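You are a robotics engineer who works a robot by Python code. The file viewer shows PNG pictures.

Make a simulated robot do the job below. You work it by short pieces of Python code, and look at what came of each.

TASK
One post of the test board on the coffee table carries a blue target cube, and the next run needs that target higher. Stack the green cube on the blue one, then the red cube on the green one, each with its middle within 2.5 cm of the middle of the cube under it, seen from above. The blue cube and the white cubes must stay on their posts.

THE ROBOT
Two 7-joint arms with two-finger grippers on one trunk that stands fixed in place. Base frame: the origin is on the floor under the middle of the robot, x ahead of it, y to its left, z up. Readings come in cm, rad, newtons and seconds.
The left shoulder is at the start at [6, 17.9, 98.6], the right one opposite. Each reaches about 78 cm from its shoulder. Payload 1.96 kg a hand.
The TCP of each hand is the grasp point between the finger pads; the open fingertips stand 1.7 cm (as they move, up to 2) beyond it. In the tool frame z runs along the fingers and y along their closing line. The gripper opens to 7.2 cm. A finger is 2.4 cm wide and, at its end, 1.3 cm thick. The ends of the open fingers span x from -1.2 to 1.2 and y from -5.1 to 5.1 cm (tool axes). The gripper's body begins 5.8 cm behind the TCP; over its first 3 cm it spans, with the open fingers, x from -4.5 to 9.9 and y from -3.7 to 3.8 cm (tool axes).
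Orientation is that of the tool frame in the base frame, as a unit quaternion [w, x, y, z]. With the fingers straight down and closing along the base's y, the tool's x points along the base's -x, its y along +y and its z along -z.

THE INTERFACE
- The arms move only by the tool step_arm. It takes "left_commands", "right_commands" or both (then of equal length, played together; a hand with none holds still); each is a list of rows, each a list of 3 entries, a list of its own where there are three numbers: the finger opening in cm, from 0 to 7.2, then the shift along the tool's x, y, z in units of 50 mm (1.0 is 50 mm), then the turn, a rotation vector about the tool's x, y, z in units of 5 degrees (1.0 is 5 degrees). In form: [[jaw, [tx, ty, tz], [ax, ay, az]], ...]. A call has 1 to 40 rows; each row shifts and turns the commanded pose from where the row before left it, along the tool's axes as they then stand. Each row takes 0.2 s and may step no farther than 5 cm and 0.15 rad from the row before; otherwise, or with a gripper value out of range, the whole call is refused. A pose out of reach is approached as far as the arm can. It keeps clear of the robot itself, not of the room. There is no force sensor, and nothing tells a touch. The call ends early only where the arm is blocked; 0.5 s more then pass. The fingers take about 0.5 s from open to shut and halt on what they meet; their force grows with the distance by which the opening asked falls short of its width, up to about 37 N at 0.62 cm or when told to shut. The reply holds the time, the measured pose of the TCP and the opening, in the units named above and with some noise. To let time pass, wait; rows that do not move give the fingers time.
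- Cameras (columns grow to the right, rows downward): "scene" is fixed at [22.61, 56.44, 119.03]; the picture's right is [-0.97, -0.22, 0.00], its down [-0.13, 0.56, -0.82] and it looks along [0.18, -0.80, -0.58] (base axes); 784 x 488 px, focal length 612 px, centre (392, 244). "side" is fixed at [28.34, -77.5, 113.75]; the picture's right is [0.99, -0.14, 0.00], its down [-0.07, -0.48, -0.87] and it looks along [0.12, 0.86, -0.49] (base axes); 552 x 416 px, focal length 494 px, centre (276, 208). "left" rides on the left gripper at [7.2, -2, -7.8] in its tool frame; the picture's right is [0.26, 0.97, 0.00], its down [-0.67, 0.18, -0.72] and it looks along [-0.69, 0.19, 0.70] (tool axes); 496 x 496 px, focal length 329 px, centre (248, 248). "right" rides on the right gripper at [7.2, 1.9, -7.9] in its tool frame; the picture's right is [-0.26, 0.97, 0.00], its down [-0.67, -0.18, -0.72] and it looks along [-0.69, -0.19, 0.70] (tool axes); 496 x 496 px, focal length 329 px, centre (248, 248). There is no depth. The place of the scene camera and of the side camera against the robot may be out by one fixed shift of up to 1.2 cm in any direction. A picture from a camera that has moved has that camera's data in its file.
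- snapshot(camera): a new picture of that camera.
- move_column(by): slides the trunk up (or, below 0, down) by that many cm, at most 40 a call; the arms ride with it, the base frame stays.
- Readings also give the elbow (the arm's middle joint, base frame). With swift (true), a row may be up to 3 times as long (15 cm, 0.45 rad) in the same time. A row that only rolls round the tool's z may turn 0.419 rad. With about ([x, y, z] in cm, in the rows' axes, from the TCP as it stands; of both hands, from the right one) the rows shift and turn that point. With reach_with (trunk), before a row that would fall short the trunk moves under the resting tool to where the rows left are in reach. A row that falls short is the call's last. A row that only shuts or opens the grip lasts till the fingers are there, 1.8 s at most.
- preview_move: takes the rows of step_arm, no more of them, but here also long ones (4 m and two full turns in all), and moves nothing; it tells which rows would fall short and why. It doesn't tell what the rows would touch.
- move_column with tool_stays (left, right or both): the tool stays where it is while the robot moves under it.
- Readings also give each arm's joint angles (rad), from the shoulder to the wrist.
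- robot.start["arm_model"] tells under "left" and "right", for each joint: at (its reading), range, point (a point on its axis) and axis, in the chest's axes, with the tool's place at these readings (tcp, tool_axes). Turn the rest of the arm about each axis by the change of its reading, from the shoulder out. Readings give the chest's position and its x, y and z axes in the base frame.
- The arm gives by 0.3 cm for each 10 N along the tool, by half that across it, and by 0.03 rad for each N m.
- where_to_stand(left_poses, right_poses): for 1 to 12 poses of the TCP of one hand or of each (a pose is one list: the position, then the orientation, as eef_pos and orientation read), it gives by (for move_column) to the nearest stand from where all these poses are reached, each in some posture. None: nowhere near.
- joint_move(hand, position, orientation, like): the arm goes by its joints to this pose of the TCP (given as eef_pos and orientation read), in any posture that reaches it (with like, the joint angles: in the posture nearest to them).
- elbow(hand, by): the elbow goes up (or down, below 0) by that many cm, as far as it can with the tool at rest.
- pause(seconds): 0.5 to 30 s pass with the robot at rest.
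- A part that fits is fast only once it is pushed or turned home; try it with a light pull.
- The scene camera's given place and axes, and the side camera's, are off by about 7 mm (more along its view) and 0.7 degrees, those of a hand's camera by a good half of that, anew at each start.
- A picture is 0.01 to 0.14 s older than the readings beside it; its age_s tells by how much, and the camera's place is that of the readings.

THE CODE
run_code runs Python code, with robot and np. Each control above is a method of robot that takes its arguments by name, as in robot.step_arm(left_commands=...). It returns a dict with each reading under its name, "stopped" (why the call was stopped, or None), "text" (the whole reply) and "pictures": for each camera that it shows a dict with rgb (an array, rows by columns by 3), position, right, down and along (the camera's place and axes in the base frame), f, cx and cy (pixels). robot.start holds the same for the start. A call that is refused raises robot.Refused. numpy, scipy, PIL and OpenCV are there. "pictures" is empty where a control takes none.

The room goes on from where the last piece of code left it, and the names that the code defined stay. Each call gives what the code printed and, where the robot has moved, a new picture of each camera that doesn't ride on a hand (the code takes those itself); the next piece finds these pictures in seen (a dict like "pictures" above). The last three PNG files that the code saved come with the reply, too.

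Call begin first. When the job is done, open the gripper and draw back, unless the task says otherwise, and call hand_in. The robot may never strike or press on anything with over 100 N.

Request:
begin()

```text
The code runs in /workdir/runs/start0.
t: 0.0
left_eef_pos: [39.57, 7.81, 90.54]
left_orientation: [-0.001, 0.0, 1.0, 0.0]
left_grip_width: 7.19
left_joint angles: [-0.269, 0.143, 0.023, 2.049, -0.003, 0.949, 0.293]
left_elbow: [13.37, 15.71, 124.66]
right_eef_pos: [44.47, -26.98, 88.51]
right_orientation: [-0.001, 0.0, 1.0, -0.002]
right_grip_width: 7.18
right_joint angles: [0.168, 0.33, -0.073, 1.871, 0.028, 0.942, -0.253]
right_elbow: [17.71, -20.15, 122.93]
trunk travel left (down, up): [-53.1, 45.9]
chest position: [0.13, 0.05, 98.51]
chest axes: [[1.0, -0.0002, -0.0016], [0.0002, 1.0, 0.0004], [0.0016, -0.0004, 1.0]]
at 0 s; pictures: scene, side
```

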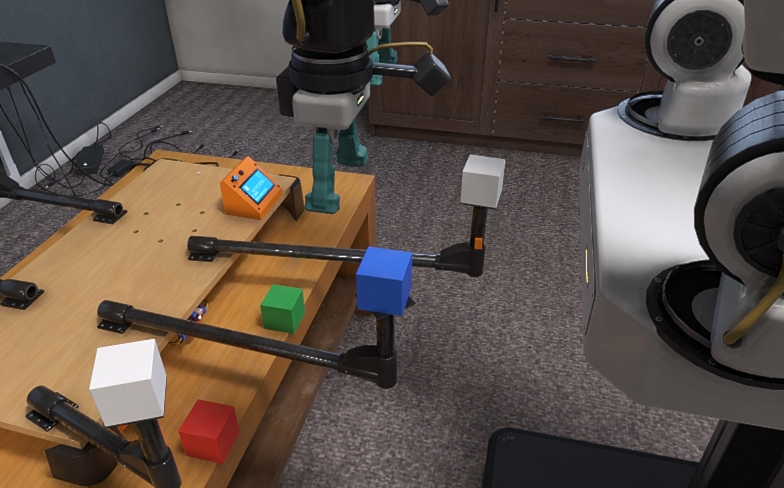

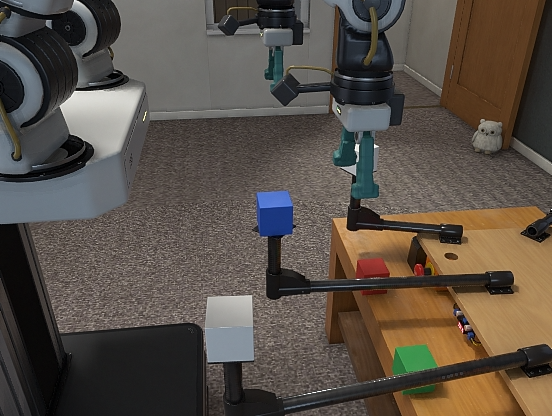

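```python
from PIL import Image
import cv2
print(robot.start.keys())
print(robot.start['arm_model'])
P={}
for c in ['left','right','scene','side']:
    r=robot.snapshot(camera=c)
    P[c]=r['pictures'][c]
    print(c,{k:v for k,v in P[c].items() if k!='rgb'})
def save(p,name,s=2,crop=None):
    im=Image.fromarray(p['rgb'] if isinstance(p,dict) else p)
    if crop: im=im.crop(crop)
    im.resize((int(im.width*s),int(im.height*s)),Image.LANCZOS).save(name)
save(P['left'],'l.png');save(P['right'],'r.png');save(P['scene'],'s.png')
print(r['text'])
```

```text
dict_keys(['stopped', 'text', 't', 'left_eef_pos', 'left_orientation', 'left_grip_width', 'left_joint angles', 'left_elbow', 'right_eef_pos', 'right_orientation', 'right_grip_width', 'right_joint angles', 'right_elbow', 'trunk travel left (down, up)', 'chest position', 'chest axes', 'pictures', 'arm_model'])
{'left': {'at': [-0.26826, 0.14364, 0.02339, 2.04849, -0.00436, 0.94876, 0.29374], 'range': [[-2.25147, 2.25147], [-0.31416, 2.70526], [-2.56563, 2.56563], [0.03491, 2.56563], [-2.86234, 2.86234], [-2.00713, 0.95993], [-3.00197, 3.00197]], 'point': [[5.86, 17.89, -9.96], [5.85, 17.9, 0.04], [6.95, 17.6, 8.06], [12.81, 15.9, 26.27], [22.54, 12.97, 23.27], [39.13, 7.96, 10.9], [39.14, 7.95, 3.9]], 'axis': [[-0.0016, 0.0004, 1.0], [0.265, 0.9642, 0.0], [-0.1365, 0.0375, -0.9899], [0.2872, 0.9579, -0.0033], [-0.7792, 0.2357, 0.5808], [0.2896, 0.9571, 0.0002], [-0.0022, 0.0005, 1.0]], 'slides': [False, False, False, False, False, False, False], 'tcp': [39.17, 7.95, -7.9], 'tool_axes': [[-1.0, 0.0001, -0.0022], [0.0001, 1.0, -0.0005], [0.0022, -0.0005, -1.0]]}, 'right': {'at': [0.1672, 0.32917, -0.07365, 1.87029, 0.02758, 0.9423, -0.2529], 'range': [[-2.25147, 2.25147], [-0.31416, 2.70526], [-2.56563, 2.56563], [0.03491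, 2.56563], [-2.86234, 2.86234], [-2.00713, 0.95993], [-3.00197, 3.00197]], 'point': [[5.86, -17.82, -9.94], [5.85, -17.81, 0.06], [8.42, -18.24, 7.72], [17.59, -20.05, 24.51], [27.43, -22.5, 21.44], [44.13, -26.84, 8.96], [44.14, -26.85, 1.96]], 'axis': [[0.0016, -0.0004, -1.0], [0.1664, 0.9861, -0.0002], [0.3173, -0.0534, 0.9468], [0.2347, 0.9718, -0.0239], [0.7844, -0.2038, -0.5859], [0.2504, 0.9681, -0.0016], [0.0021, -0.0022, -1.0]], 'slides': [False, False, False, False, False, False, False], 'tcp': [44.16, -26.88, -9.84], 'tool_axes': [[-1.0, 0.0001, -0.0021], [0.0001, 1.0, -0.0022], [0.0021, -0.0022, -1.0]]}}
left {'position': array([32.39,  5.89, 98.37]), 'right': array([-2.621e-01,  9.651e-01, -3.000e-04]), 'down': array([0.6747, 0.1835, 0.715 ]), 'along': array([ 0.69  ,  0.1872, -0.6992]), 'f': 329.4, 'cx': 248.0, 'cy': 248.0, 'age_s': 0.103}
right {'position': array([ 37.09, -25.05,  96.33]), 'right': array([ 0.2621,  0.965 , -0.0014]), 'down': array([ 0.6754, -0.1825,  0.7145]), 'along': array([ 0.6893, -0.1882, -0.6996]), 'f': 329.4, 'cx': 248.0, 'cy': 248.0, 'age_s': 0.109}
scene {'position': array([ 22.61,  56.44, 119.03]), 'right': array([-0.9748, -0.223 ,  0.    ]), 'down': array([-0.1284,  0.5613, -0.8176]), 'along': array([ 0.1823, -0.797 , -0.5758]), 'f': 612.4, 'cx': 392.0, 'cy': 244.0, 'age_s': 0.131}
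side {'position': array([ 28.34, -77.5 , 113.75]), 'right': array([ 0.9908, -0.1351,  0.    ]), 'down': array([-0.066 , -0.4843, -0.8724]), 'along': array([ 0.1178,  0.8644, -0.4888]), 'f': 493.6, 'cx': 276.0, 'cy': 208.0, 'age_s': 0.118}
taken
at 0 s; pictures: l.png, r.png, s.png
```

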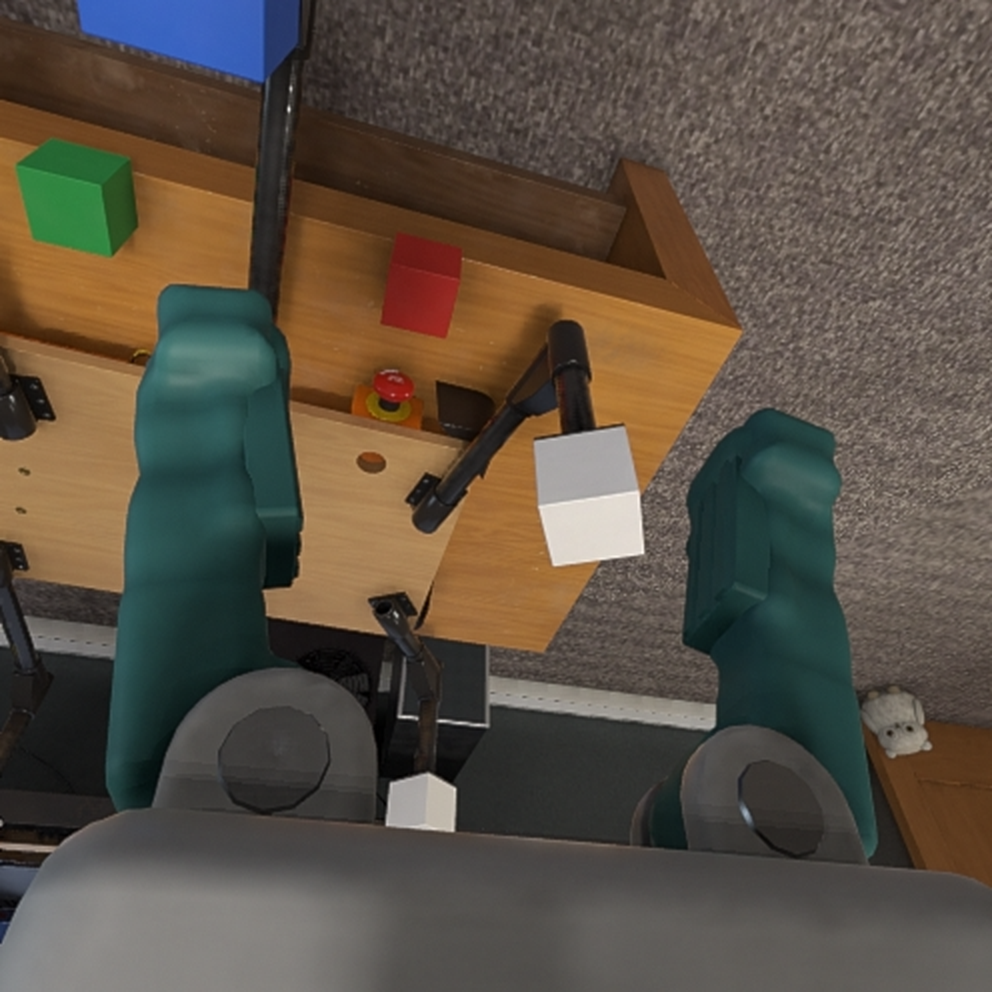

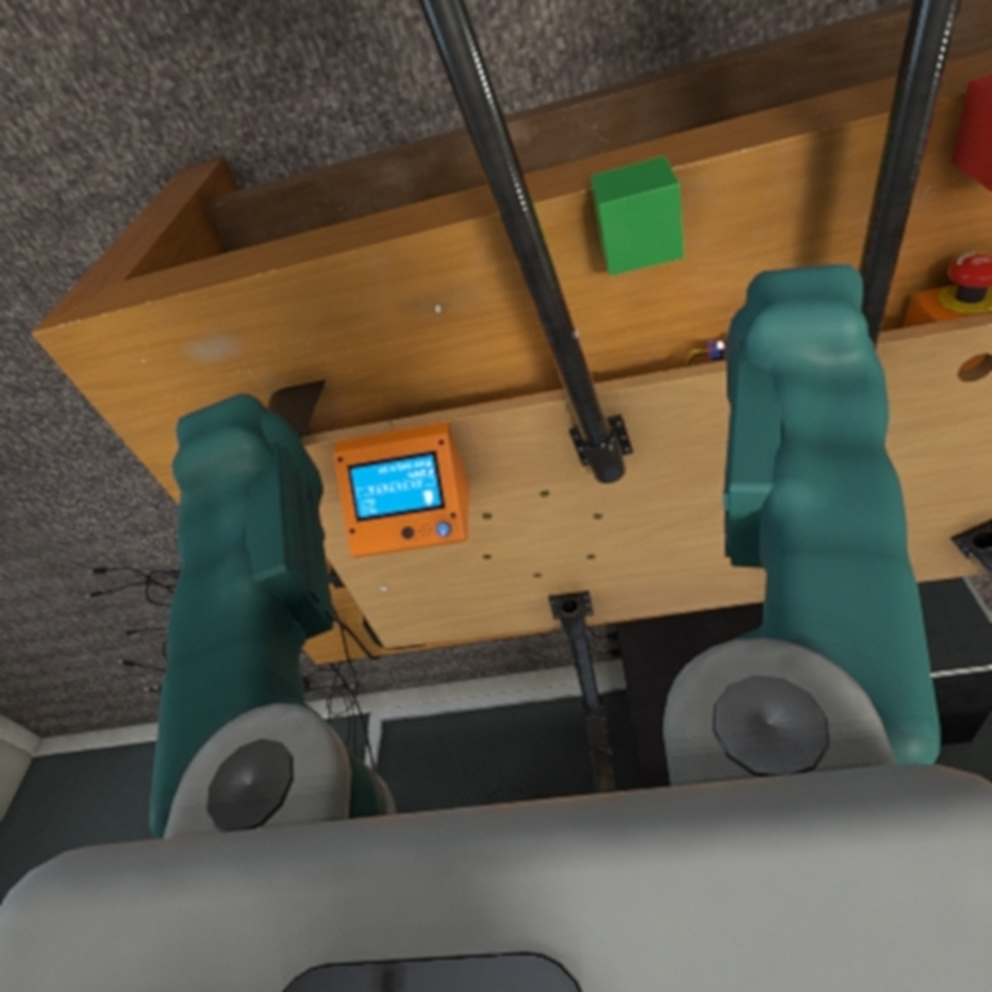

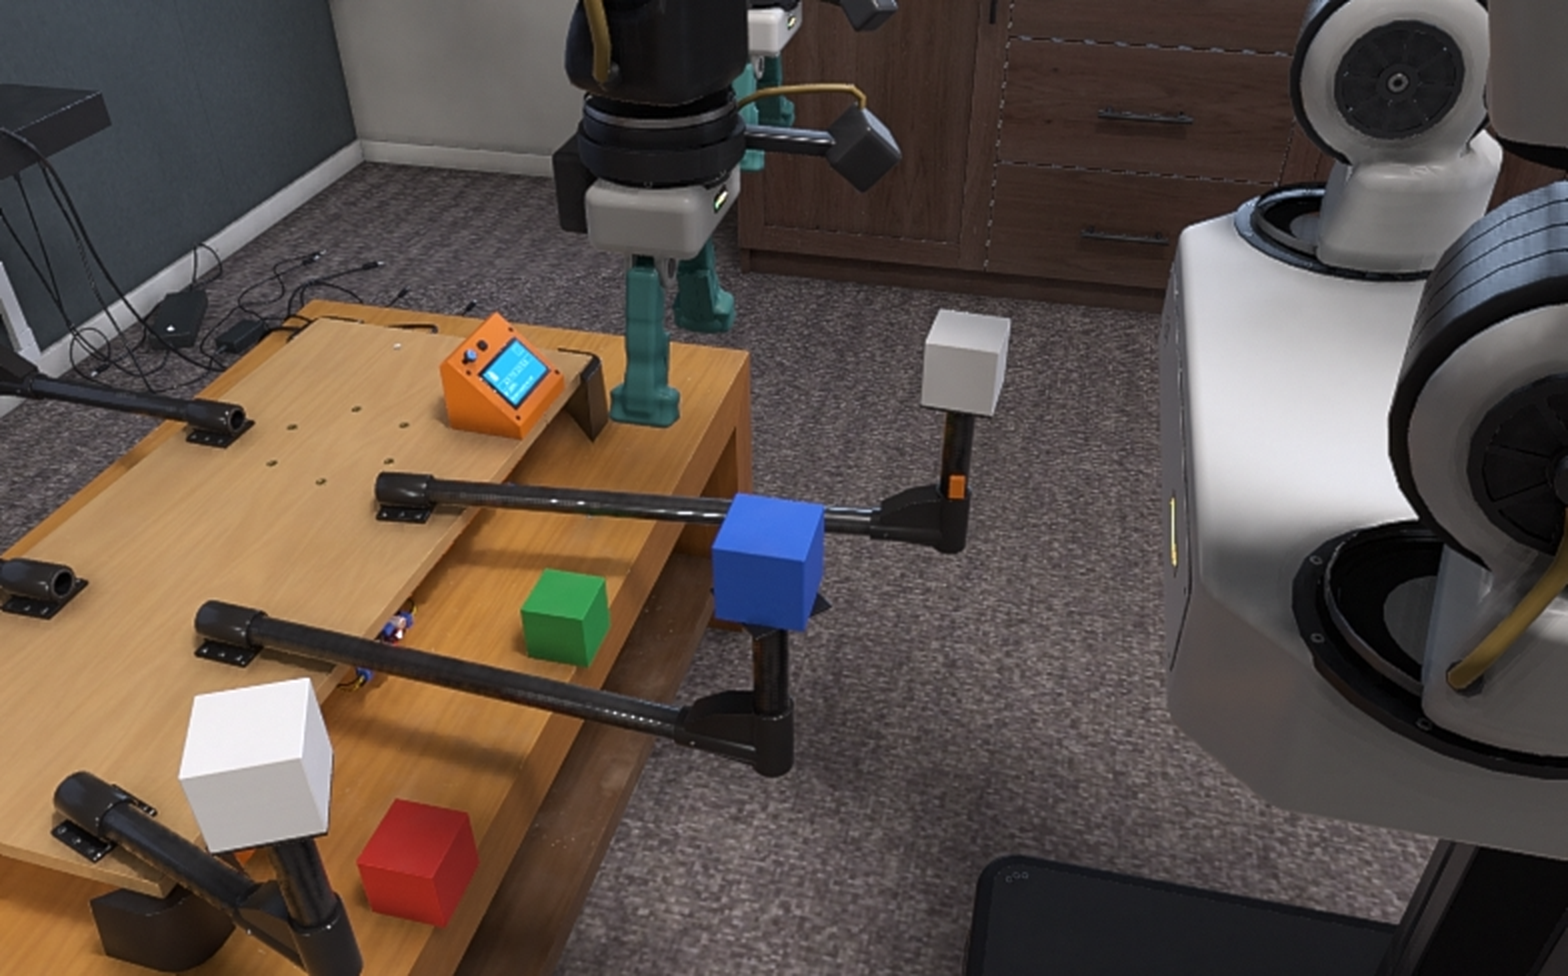

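```python
def ray(p,u,v):
    d=np.array(p['along'])+np.array(p['right'])*(u-p['cx'])/p['f']+np.array(p['down'])*(v-p['cy'])/p['f']
    return np.array(p['position'],float),d/np.linalg.norm(d)
def proj(p,X):
    d=np.array(X,float)-p['position']
    z=d@p['along']
    return np.array([p['cx']+p['f']*(d@p['right'])/z,p['cy']+p['f']*(d@p['down'])/z])
def tri(obs):
    A=np.zeros((3,3));b=np.zeros(3)
    for p,u,v in obs:
        o,d=ray(p,u,v);M=np.eye(3)-np.outer(d,d);A+=M;b+=M@o
    X=np.linalg.solve(A,b)
    res=[np.linalg.norm(np.cross(X-ray(p,u,v)[0],ray(p,u,v)[1])) for p,u,v in obs]
    return X.round(2),np.round(res,2)
def atz(p,u,v,z):
    o,d=ray(p,u,v);return o+d*(z-o[2])/d[2]
S,D,L,R=P['scene'],P['side'],P['left'],P['right']
print('blue',tri([(S,384,281),(D,275,213)]))
print('green',tri([(S,283,308),(D,415,369),(L,38,98),(R,318,108)]))
print('red',tri([(S,209,431),(D,373,275),(L,211,143)]))
print('whiteL',tri([(S,128,382),(L,294,247),(D,358,160)]))
print('whiteR',tri([(S,483,181),(D,230,328)]))
print('blue elbow',tri([(S,386,375),(D,274,290)]))
print('blue rod base',tri([(S,110,311),(D,503,278)]))
print('whiteR elbow',tri([(S,476,266),(D,234,410)]))
print('whiteR rod base',tri([(S,198,245),(D,540,357),(R,302,230)]))
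print('whiteL elbow',tri([(D,354,222),(L,283,170)]))
print('whiteL rod base',tri([(S,40,398),(D,455,232),(L,214,258)]))
save(D,'d.png',3)
save(S,'s1.png',6,(330,220,440,400))
save(D,'d1.png',8,(235,180,335,310))
```

```text
blue (array([37.78, -2.87, 70.39]), array([0.58, 0.58]))
green (array([ 60.17, -20.06,  46.75]), array([0.13, 0.64, 0.16, 0.52]))
red (array([61.03,  7.2 , 46.66]), array([0.33, 0.76, 0.48]))
whiteL (array([59.63, 19.21, 69.63]), array([0.2 , 0.41, 0.21]))
whiteR (array([ 28.26, -30.9 ,  70.68]), array([0.66, 0.66]))
blue elbow (array([37.59, -2.76, 53.26]), array([0.56, 0.56]))
blue rod base (array([83.38, -5.77, 53.75]), array([0.16, 0.16]))
whiteR elbow (array([ 28.06, -29.92,  54.31]), array([0.74, 0.74]))
whiteR rod base (array([ 78.23, -26.05,  53.39]), array([0.18, 0.4 , 0.56]))
whiteL elbow (array([59.21, 18.7 , 53.72]), array([0.86, 0.86]))
whiteL rod base (array([81.96, 12.19, 53.39]), array([0.24, 0.19, 0.41]))
at 0 s; pictures: d.png, s1.png, d1.png
```

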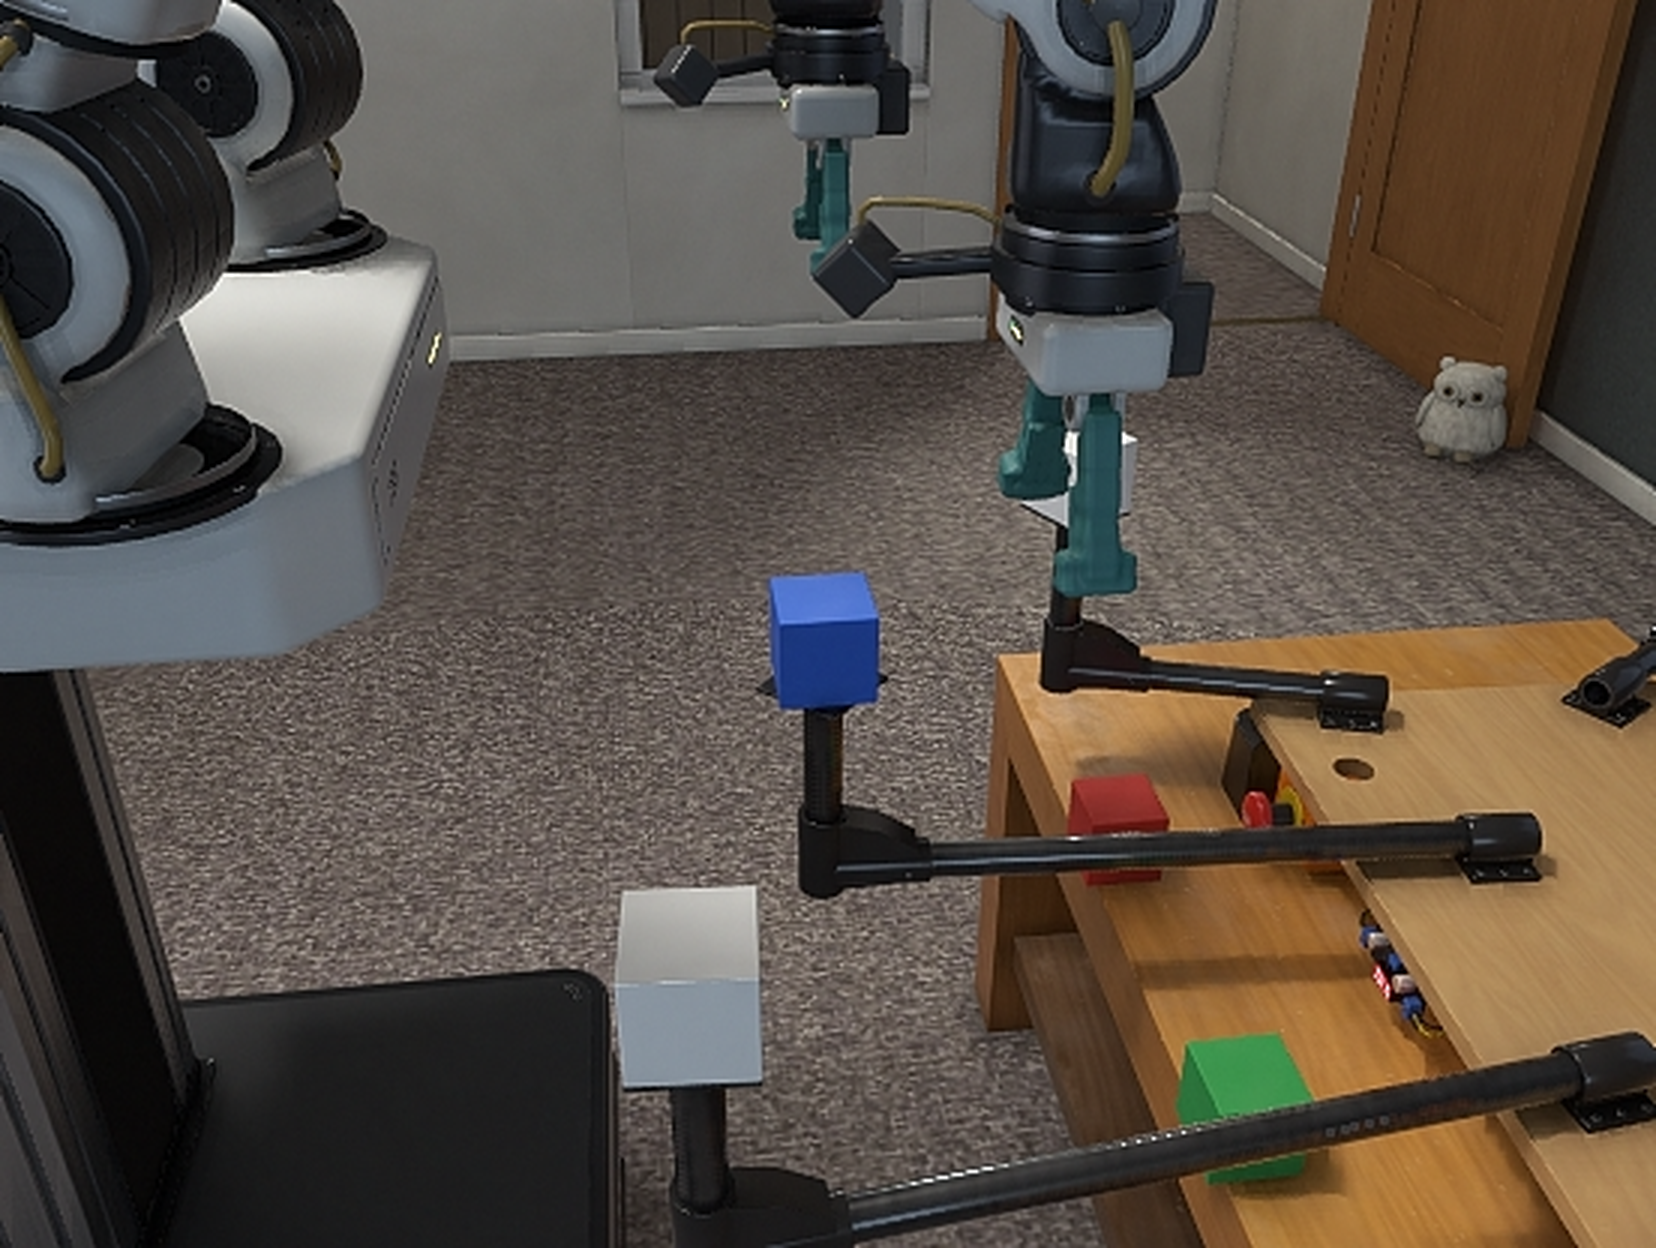

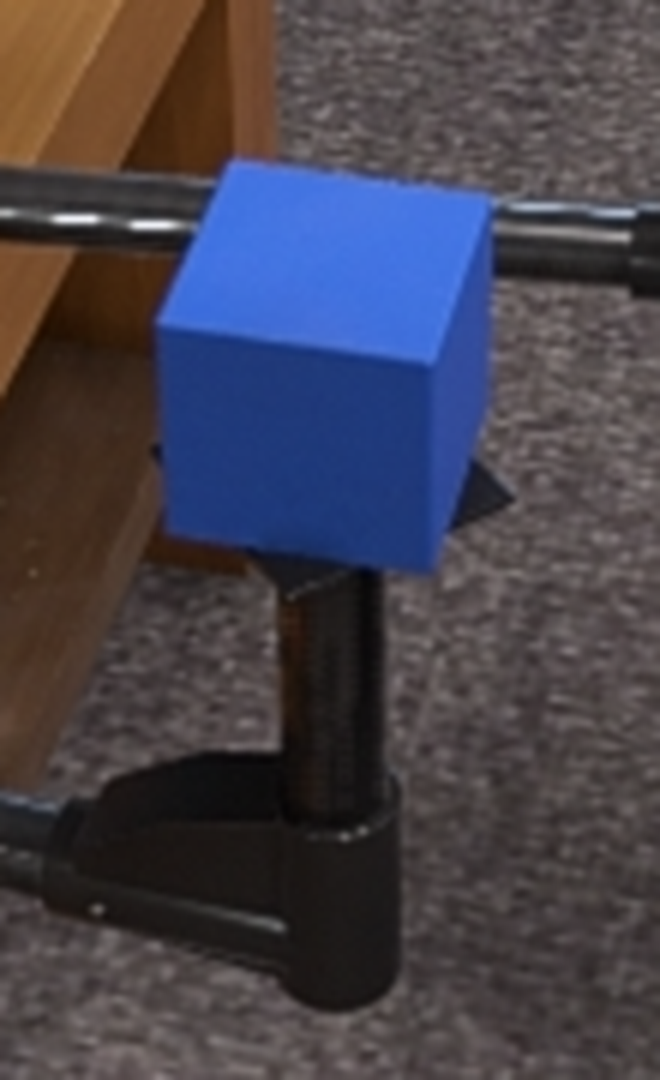

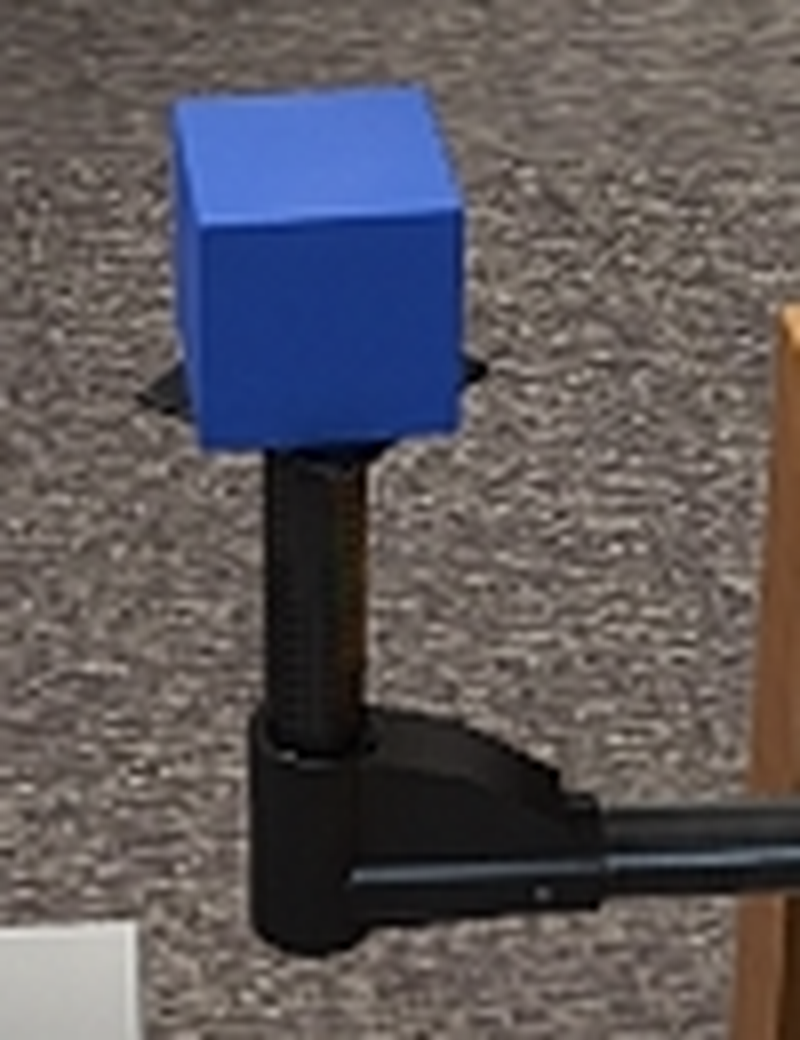

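```python
def tile(items,name):
    ims=[]
    for p,(u,v),h,s in items:
        im=Image.fromarray(p['rgb']).crop((u-h,v-h,u+h,v+h)).resize((2*h*s,2*h*s),Image.BICUBIC)
        ims.append(im)
    W=sum(i.width for i in ims);H=max(i.height for i in ims)
    o=Image.new('RGB',(W,H));x=0
    for i in ims:o.paste(i,(x,0));x+=i.width
    o.save(name)
tile([(S,(283,308),40,6),(L,(40,98),40,6),(R,(318,108),40,6)],'g.png')
tile([(S,(209,431),40,6),(L,(211,143),40,6),(D,(373,275),40,6)],'rr.png')
for a,b in [((233,158),(465,207)),((492,197),(201,226)),((433,364),(172,99)),((158,322),(424,86))]:
    print(tri([(S,330+a[0]/6,220+a[1]/6),(D,235+b[0]/8,180+b[1]/8)]))
```

```text
(array([40.48, -5.94, 73.29]), array([0.55, 0.55]))
(array([34.83, -5.8 , 73.22]), array([0.62, 0.62]))
(array([3.484e+01, 4.000e-02, 7.321e+01]), array([0.59, 0.59]))
(array([40.53, -0.15, 73.19]), array([0.54, 0.54]))
at 0 s; pictures: g.png, rr.png
```

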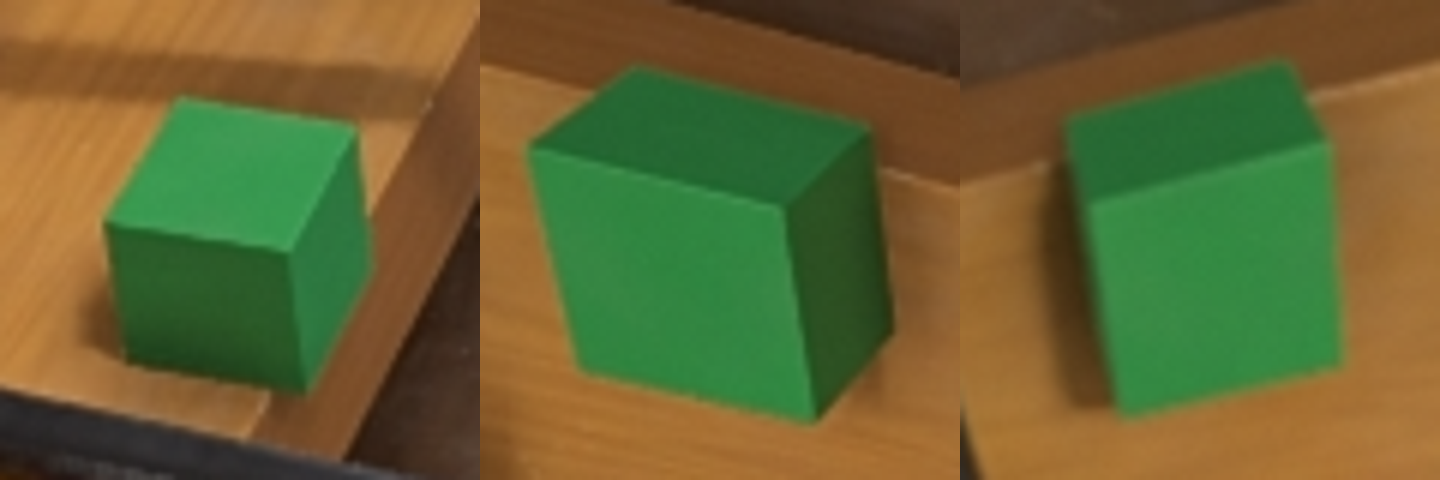

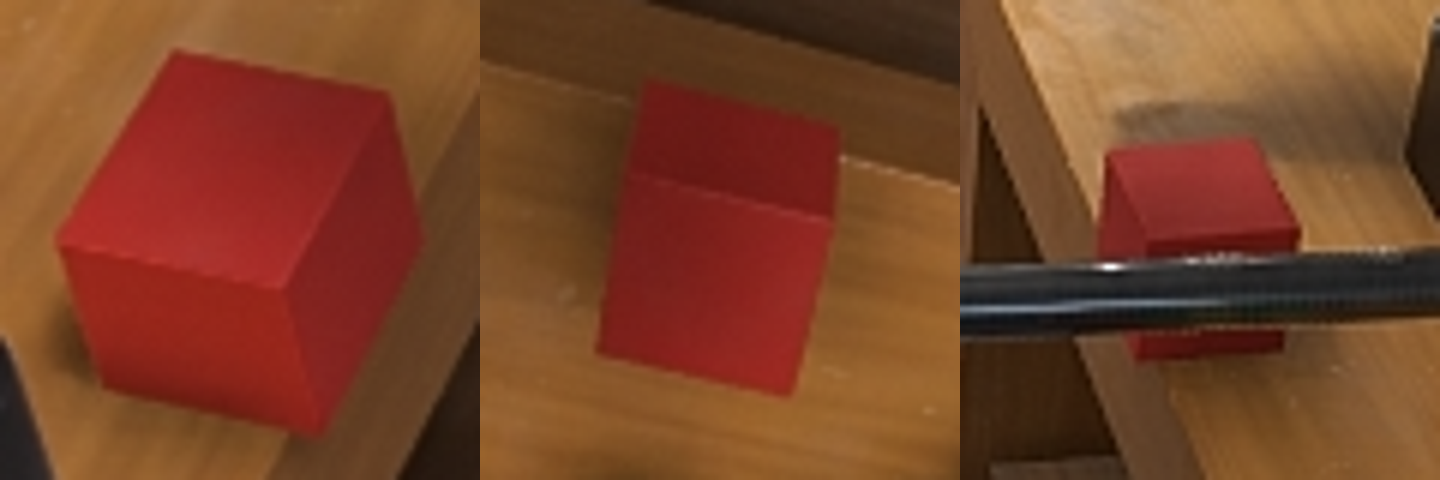

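```python
from scipy.optimize import least_squares
from scipy.spatial.transform import Rotation as Rot
def q2R(q): return Rot.from_quat([q[1],q[2],q[3],q[0]]).as_matrix()
def R2q(M):
    q=Rot.from_matrix(M).as_quat();return [q[3],q[0],q[1],q[2]]
def corr(p,e):
    # e: shift(3) and rotvec(3) in camera axes
    M=np.array([p['right'],p['down'],p['along']]).T
    M2=M@Rot.from_rotvec(e[3:6]).as_matrix()
    q=dict(p);q['position']=np.array(p['position'])+M@e[:3];q['right'],q['down'],q['along']=M2.T
    return q
OBS=[]
def add(cube,cam,p,org,off,s,lst):
    for (u,v),c in lst:
        OBS.append((cube,cam,p,org[0]+(u-off)/s,org[1]+v/s,np.array([1 if ch=='+' else -1 for ch in c])))
add('g','scene',S,(243,268),0,6,[((180,97),'+-+'),((358,127),'--+'),((289,253),'-++'),((104,221),'+++'),((127,361),'++-'),((307,397),'-+-'),((373,271),'---')])
add('g','left',L,(0,58),480,6,[((528,149),'--+'),((784,208),'-++'),((816,425),'+++'),((581,369),'+-+'),((636,65),'---'),((870,126),'-+-'),((895,333),'++-')])
add('g','right',R,(278,68),960,6,[((1091,207),'--+'),((1332,141),'-++'),((1343,364),'+++'),((1120,419),'+-+'),((1065,121),'---'),((1289,59),'-+-')])
add('g','side',D,(0,0),0,3,[((1186,1043),'-++'),((1279,1035),'+++'),((1210,1183),'---')])
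add('r','scene',S,(169,391),0,6,[((175,49),'+-+'),((389,92),'--+'),((284,290),'-++'),((57,240),'+++'),((104,387),'++-'),((322,437),'-+-'),((424,240),'---')])
add('r','left',L,(171,103),480,6,[((629,173),'--+'),((834,220),'-++'),((793,397),'+++'),((596,351),'+-+'),((646,80),'---'),((841,128),'-+-')])
add('r','side',D,(333,235),960,6,[((1107,151),'-++'),((1255,139),'+++'),((1300,227),'+-+'),((1146,240),'--+'),((1136,361),'---'),((1283,350),'+--')])
add('b','scene',S,(330,220),0,6,[((233,158),'+-+'),((492,197),'--+'),((433,364),'-++'),((158,322),'+++'),((168,533),'++-'),((437,575),'-+-')])
add('b','side',D,(235,180),0,8,[((172,99),'-++'),((424,86),'+++'),((465,207),'+-+'),((201,226),'--+'),((202,451),'---'),((461,432),'+--')])
add('b','left',L,(0,0),0,2,[((263,83),'+++'),((79,33),'+-+'),((299,44),'++-')])
CAMS=['scene','side','left','right'];CUBES=['b','g','r']
def corner(c,sg):
    return c[:3]+Rot.from_euler('z',c[3]).apply(sg*c[4]/2)
def bundle():
    def un(x):
        return {k:x[6*i:6*i+6] for i,k in enumerate(CAMS)},{k:x[24+5*i:29+5*i] for i,k in enumerate(CUBES)}
    def f(x):
        E,C=un(x);r=[]
        for cube,cam,p,u,v,sg in OBS:
            r+=list((proj(corr(p,E[cam]),corner(C[cube],sg))-[u,v])/0.5)
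        for k in CAMS:
            sp,sr=(0.8,0.008) if k in('scene','side') else (0.25,0.005)
            r+=list(E[k][:3]/sp)+list(E[k][3:]/sr)
        return np.array(r)
    x0=np.r_[np.zeros(24),37.7,-2.9,70.4,0,5.7,60.2,-20,46.7,0,5.7,61,7.2,46.7,0,5.7]
    s=least_squares(f,x0,loss='soft_l1')
    E,C=un(s.x)
    cov=np.linalg.inv(s.jac.T@s.jac);sd=un(np.sqrt(np.diag(cov)))[1]
    for k in E:print(k,E[k].round(3))
    for k in C:print(k,C[k].round(3),sd[k].round(2))
    print('rms px',0.5*np.sqrt(np.mean(s.fun[:2*len(OBS)]**2)),0.5*np.abs(s.fun).max())
    return E,C
E,C=bundle()
```

```text
scene [-0.066 -0.434  0.726 -0.012 -0.005 -0.006]
side [-0.515  0.175 -1.287 -0.008 -0.002  0.   ]
left [ 0.047 -0.063  0.031 -0.     0.     0.008]
right [ 0.103  0.063 -0.006 -0.     0.002  0.001]
b [ 3.7524e+01 -2.9020e+00  6.9609e+01  4.0000e-03  5.7530e+00] [0.22 0.22 0.4  0.01 0.07]
g [ 6.0615e+01 -1.9903e+01  4.5168e+01 -5.0000e-03  5.6770e+00] [0.39 0.3  0.66 0.01 0.07]
r [ 6.1157e+01  7.2590e+00  4.5193e+01 -1.0000e-03  5.6790e+00] [0.39 0.3  0.66 0.01 0.07]
rms px 0.26891308912365475 0.844097312903284
at 0 s; pictures: none, as the robot has not moved
```

```python
np.set_printoptions(suppress=True,precision=3)
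ST=dict(robot.start)
JAW={'left':7.2,'right':7.2}
def upd(r):
    global ST
    for k,v in r.items():
        if k not in('pictures',): ST[k]=v
    return r
def pose(h): return np.array(ST[h+'_eef_pos'],float),q2R(ST[h+'_orientation'])
R0=np.diag([-1.,1,-1])
def ori(tilt=0,yaw=0,roll=0):
    # tilt: fingers lean forward(+x); yaw about base z ; roll about base x
    return Rot.from_euler('z',yaw,degrees=True).as_matrix()@Rot.from_euler('x',roll,degrees=True).as_matrix()@Rot.from_euler('y',-tilt,degrees=True).as_matrix()@R0
def rows_to(p0,Ra,p1,Rb,jaw,step=2.0,rstep=0.08,ease=True):
    p1=np.array(p1,float)
    rv=Rot.from_matrix(Ra.T@Rb).as_rotvec()
    n=max(1,int(np.ceil(max(np.linalg.norm(p1-p0)/step,np.linalg.norm(rv)/rstep))))
    if ease and n>=3:
        w=np.r_[0.33,0.67,np.ones(n-2),0.67,0.33]
    else: w=np.ones(n)
    s=np.r_[0,np.cumsum(w)/w.sum()]
    rows=[]
    for a,b in zip(s[:-1],s[1:]):
        Rm=Ra@Rot.from_rotvec(rv*a).as_matrix()
        rows.append([float(jaw),(Rm.T@((p1-p0)*(b-a))/5).tolist(),(np.degrees(rv*(b-a))/5).tolist()])
    return rows
def show(h):
    p,Rm=pose(h)
    print(h,'pos',p,'z',Rm[:,2],'y',Rm[:,1],'grip',ST[h+'_grip_width'],'elbow',ST[h+'_elbow'],'q',ST[h+'_joint angles'],'chest',ST['chest position'][2],'t',ST['t'])
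def move(h,p1=None,Rb=None,jaw=None,step=2.0,rstep=0.08,**kw):
    p0,Ra=pose(h)
    if p1 is None:p1=p0
    if Rb is None:Rb=Ra
    if jaw is not None:JAW[h]=jaw
    rows=rows_to(p0,Ra,p1,Rb,JAW[h],step,rstep)
    for i in range(0,len(rows),40):
        r=upd(robot.step_arm(**{h+'_commands':rows[i:i+40]},**kw))
        if r['stopped']:
            print('STOPPED',r['stopped'],r['text']);break
    show(h);return r
def grip(h,j,n=1):
    JAW[h]=j
    r=upd(robot.step_arm(**{h+'_commands':[[j,[0,0,0],[0,0,0]]]*n}));show(h);return r
def snap(c): return robot.snapshot(camera=c)['pictures'][c]
for t in [0,15,25,35]:
    print(t,robot.where_to_stand(right_poses=[[60.6,-19.9,45.5]+R2q(ori(t)),[60.6,-19.9,60]+R2q(ori(t))])['text'],
      robot.where_to_stand(right_poses=[[37.5,-2.9,75.5]+R2q(ori(t))])['text'])
r=move('right',None,ori(0,-80),rstep=0.12)
print(r['text'])
d1=snap('side');save(d1,'a.png',6,(300,60,430,230))
grip('right',5.7)
d2=snap('side');save(d2,'b.png',6,(300,60,430,230))
```

```text
0 by: -30.0 by: 0.0
15 by: -30.0 by: 0.0
25 by: -30.0 by: 0.0
35 by: -20.0 by: 0.0
right pos [ 44.35 -26.89  88.59] z [-0.004  0.001 -1.   ] y [ 0.984  0.176 -0.004] grip 7.18 elbow [18.01, -18.6, 123.28] q [-0.021, 0.339, -0.29, 1.869, 0.119, 0.951, 1.072] chest 98.51 t 4.0
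t: 4.0
left_eef_pos: [39.54, 7.85, 90.57]
left_orientation: [-0.001, 0.0, 1.0, 0.0]
left_grip_width: 7.19
left_joint angles: [-0.269, 0.143, 0.023, 2.049, -0.005, 0.951, 0.293]
left_elbow: [13.07, 16.06, 124.98]
right_eef_pos: [44.35, -26.89, 88.59]
right_orientation: [-0.002, 0.642, 0.767, -0.001]
right_grip_width: 7.18
right_joint angles: [-0.021, 0.339, -0.29, 1.869, 0.119, 0.951, 1.072]
right_elbow: [18.01, -18.6, 123.28]
right joints allow a turn about the tool's z of: [1.92, -4.363]
trunk travel left (down, up): [-53.1, 45.9]
chest position: [0.13, 0.05, 98.51]
chest axes: [[1.0, 0.0, -0.0015], [0.0, 1.0, 0.0004], [0.0015, -0.0004, 1.0]]
right pos [ 44.32 -26.88  88.59] z [ 0.005  0.003 -1.   ] y [0.984 0.176 0.006] grip 5.66 elbow [17.68, -18.65, 123.07] q [-0.019, 0.333, -0.29, 1.876, 0.122, 0.942, 1.068] chest 98.51 t 4.8
at 5 s; pictures: scene, side, a.png, b.png
```

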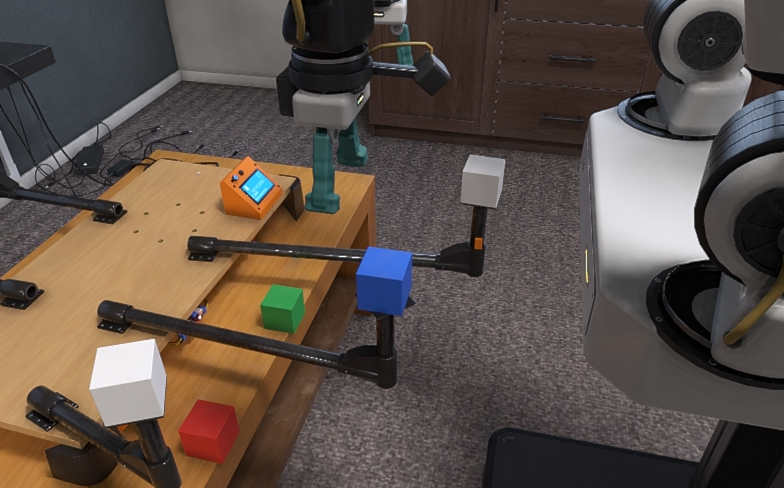

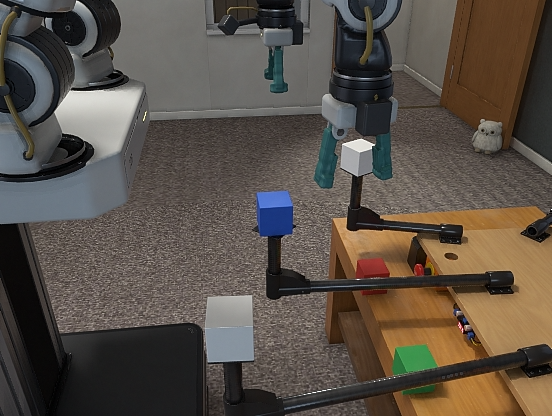

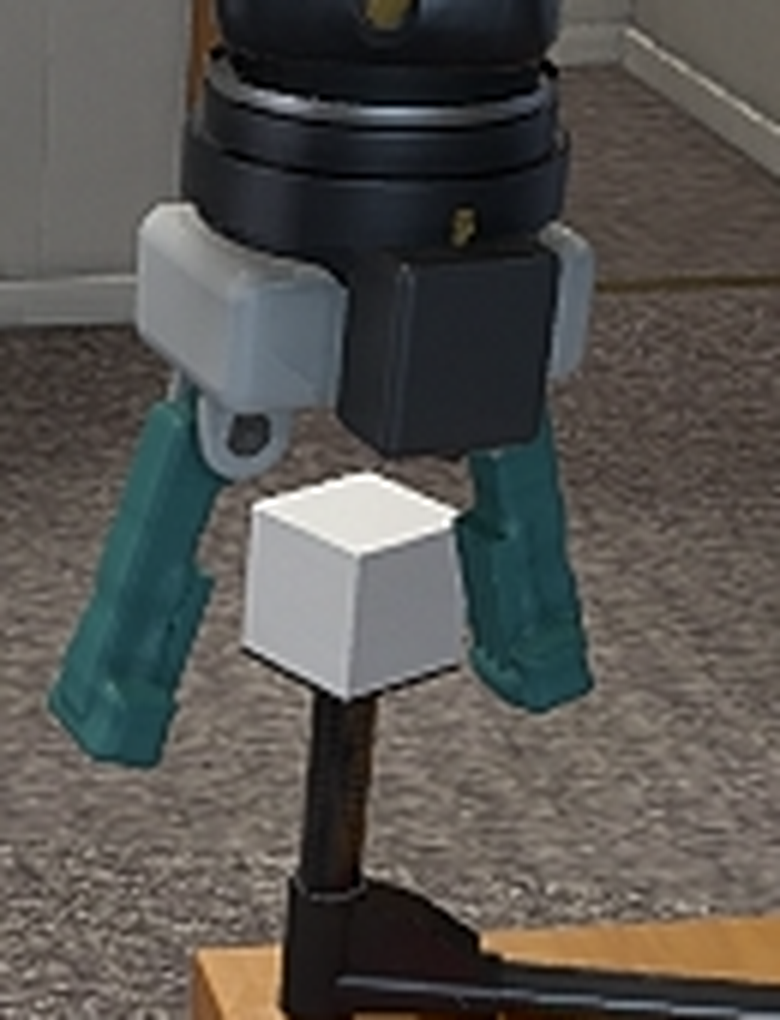

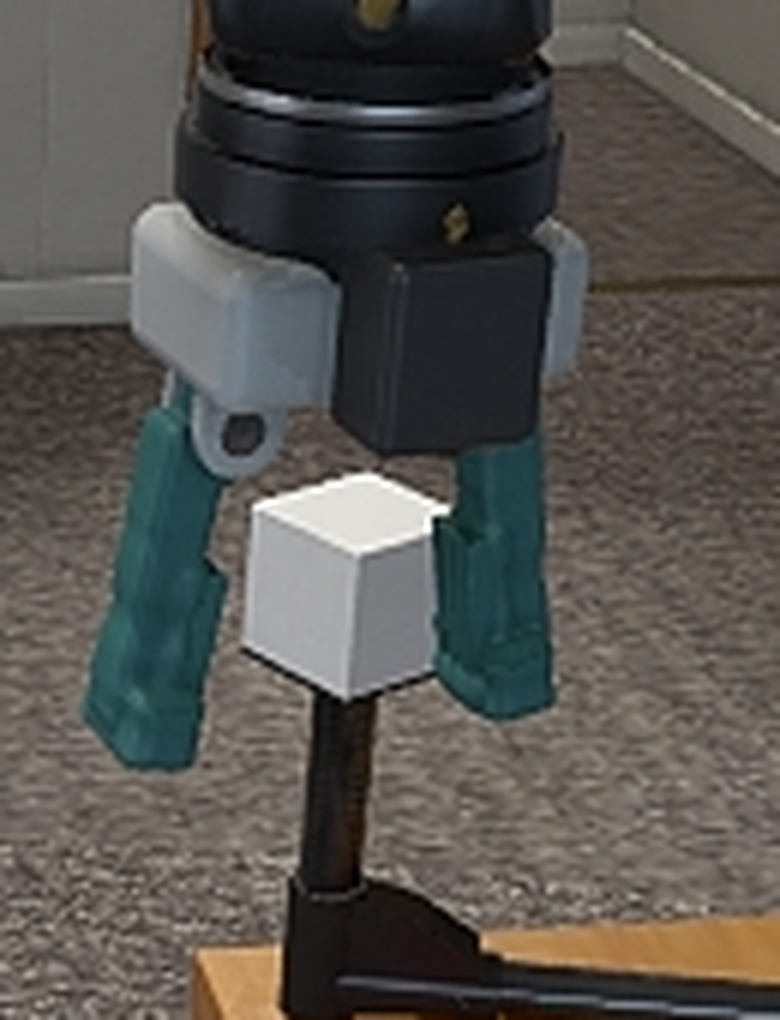

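```python
p,Rm=pose('right')
def totool(cam,u,v,xp,p,Rm):
    o,d=ray(cam,u,v);o=Rm.T@(o-p);d=Rm.T@d
    return o+d*(xp-o[0])/d[0]
dc=corr(d2,E['side'])
for nm,(u,v) in dict(padrearL=(222,578),tipL_in=(192,768),tipL_out=(130,768),pivot=(240,432),padrearR=(450,545),tipR_in=(490,718),tipR_out=(552,700),bodyL=(222,400),bodyR=(580,365)).items():
    print(nm,totool(dc,300+u/6,60+v/6,-1.0,p,Rm))
print('open')
for nm,(u,v) in dict(padrearL=(212,582),tipL_in=(160,765),tipL_out=(98,762),padrearR=(468,545),tipR_in=(535,712),tipR_out=(592,690)).items():
    print(nm,totool(dc,300+u/6,60+v/6,-1.0,p,Rm))
p0=np.array(robot.start['right_eef_pos']);Ra=q2R(robot.start['right_orientation'])
for nm,(u,v) in dict(rearR=(728,487),rearL=(287,570),frontR=(738,345),frontL=(275,440)).items():
    print(nm,totool(R,u/2,v/2,0.9,p0,Ra))
for nm,(u,v) in dict(rearR=(728,560),rearL=(333,625)).items():
    print(nm,totool(R,u/2,v/2,-0.9,p0,Ra))
r2=snap('right');save(r2,'a.png',2)
```

```text
padrearL [-1.    -3.144 -2.974]
tipL_in [-1.    -3.541  1.014]
tipL_out [-1.    -4.857  0.796]
pivot [-1.    -2.959 -5.88 ]
padrearR [-1.    1.65 -2.99]
tipR_in [-1.     2.958  0.956]
tipR_out [-1.     4.336  0.769]
bodyL [-1.    -3.361 -6.55 ]
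bodyR [-1.     4.042 -6.358]
open
padrearL [-1.    -3.347 -2.921]
tipL_in [-1.    -4.226  0.835]
tipL_out [-1.    -5.533  0.553]
padrearR [-1.     2.044 -2.936]
tipR_in [-1.     3.976  0.983]
tipR_out [-1.     5.236  0.685]
rearR [ 0.9    3.216 -1.872]
rearL [ 0.9   -2.972 -1.923]
frontR [0.9   4.071 1.037]
frontL [ 0.9   -3.976  1.246]
rearR [-0.9    3.233 -1.668]
rearL [-0.9   -3.142 -1.686]
at 5 s; pictures: a.png
```

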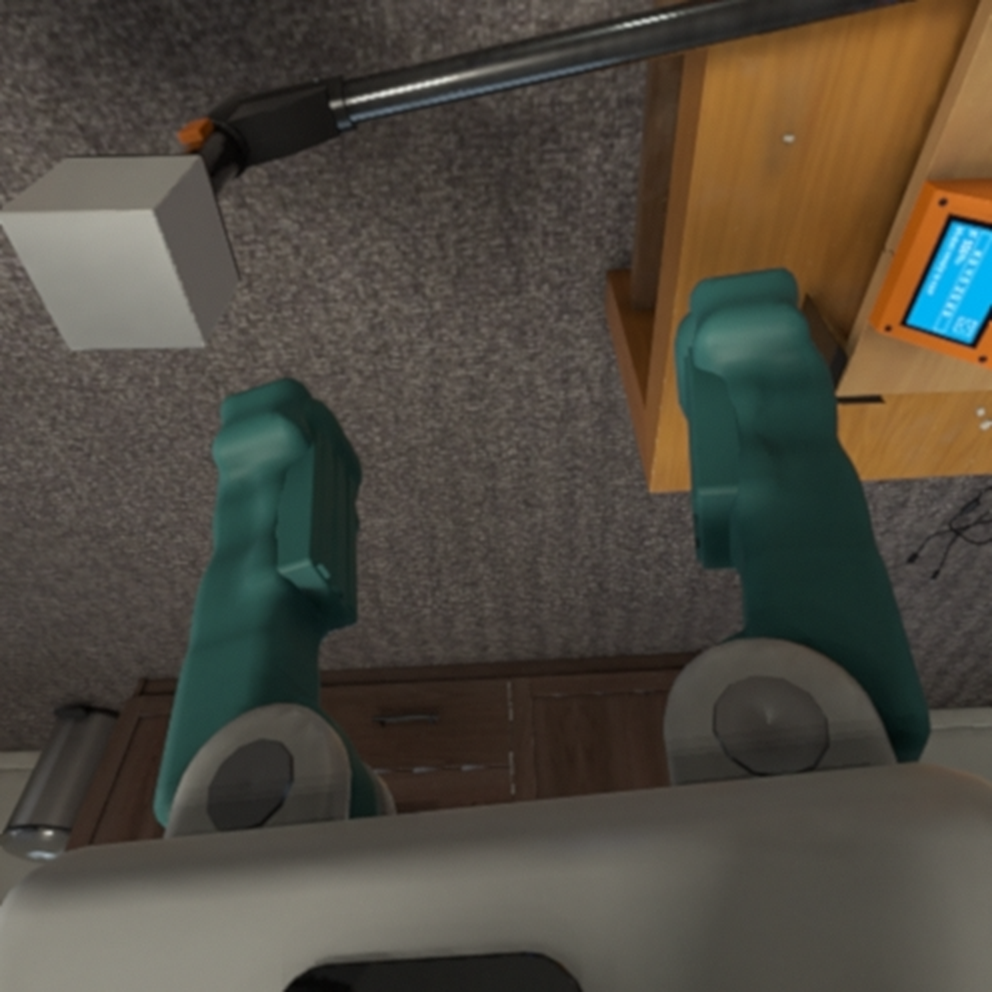

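```python
Sc,Dc,Lc,Rc=[corr(P[k],E[k]) for k in CAMS]
print('trunk led',tri([(Sc,586,265),(Dc,145,116)]))
print('whiteL',tri([(Sc,128,382),(Lc,294,247),(corr(d2,E['side']),358,158)]))
print('whiteR',tri([(Sc,483,181),(Dc,230,328)]))
print('blue elbow',tri([(Sc,386,375),(Dc,274,290)]))
print('blue rod base',tri([(Sc,110,311),(Dc,503,278)]))
print('whiteR rod start',tri([(Sc,438,261),(Dc,281,406)]))
print('whiteR rod base',tri([(Sc,217,246),(Dc,522,358),(Rc,298,218)]))
grip('right',7.2)
move('left',[46,25,96],ori(30),step=3)
move('right',[46,-19,90],ori(30),step=3,rstep=0.12)
l=snap('left');r=snap('right');save(l,'a.png');save(r,'b.png')
```

```text
trunk led (array([15.74,  8.62, 84.78]), array([0.02, 0.02]))
whiteL (array([59.56, 19.42, 69.27]), array([0.35, 0.16, 0.25]))
whiteR (array([ 28.18, -31.03,  69.63]), array([0.1, 0.1]))
blue elbow (array([37.44, -2.92, 52.12]), array([0.05, 0.05]))
blue rod base (array([83.89, -5.61, 52.31]), array([0.05, 0.05]))
whiteR rod start (array([ 34.77, -30.41,  52.8 ]), array([0.06, 0.06]))
whiteR rod base (array([ 75.51, -26.19,  52.34]), array([0.19, 0.09, 0.13]))
right pos [ 44.28 -27.02  88.55] z [ 0.003  0.003 -1.   ] y [0.984 0.176 0.003] grip 7.21 elbow [17.68, -18.65, 123.07] q [-0.017, 0.335, -0.29, 1.876, 0.122, 0.944, 1.066] chest 98.51 t 5.3
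left pos [45.72 25.08 96.11] z [ 0.499 -0.001 -0.867] y [0.004 1.    0.001] grip 7.19 elbow [8.51, 18.79, 125.63] q [-0.005, -0.037, -0.237, 2.149, 0.216, 0.525, -0.396] chest 98.51 t 8.2
right pos [ 46.17 -18.99  89.94] z [ 0.5   -0.003 -0.866] y [ 0.004  1.    -0.001] grip 7.21 elbow [11.46, -18.12, 125.32] q [-0.019, 0.073, -0.054, 2.25, 0.061, 0.295, -0.084] chest 98.5 t 11.7
at 12 s; pictures: scene, side, a.png, b.png
```

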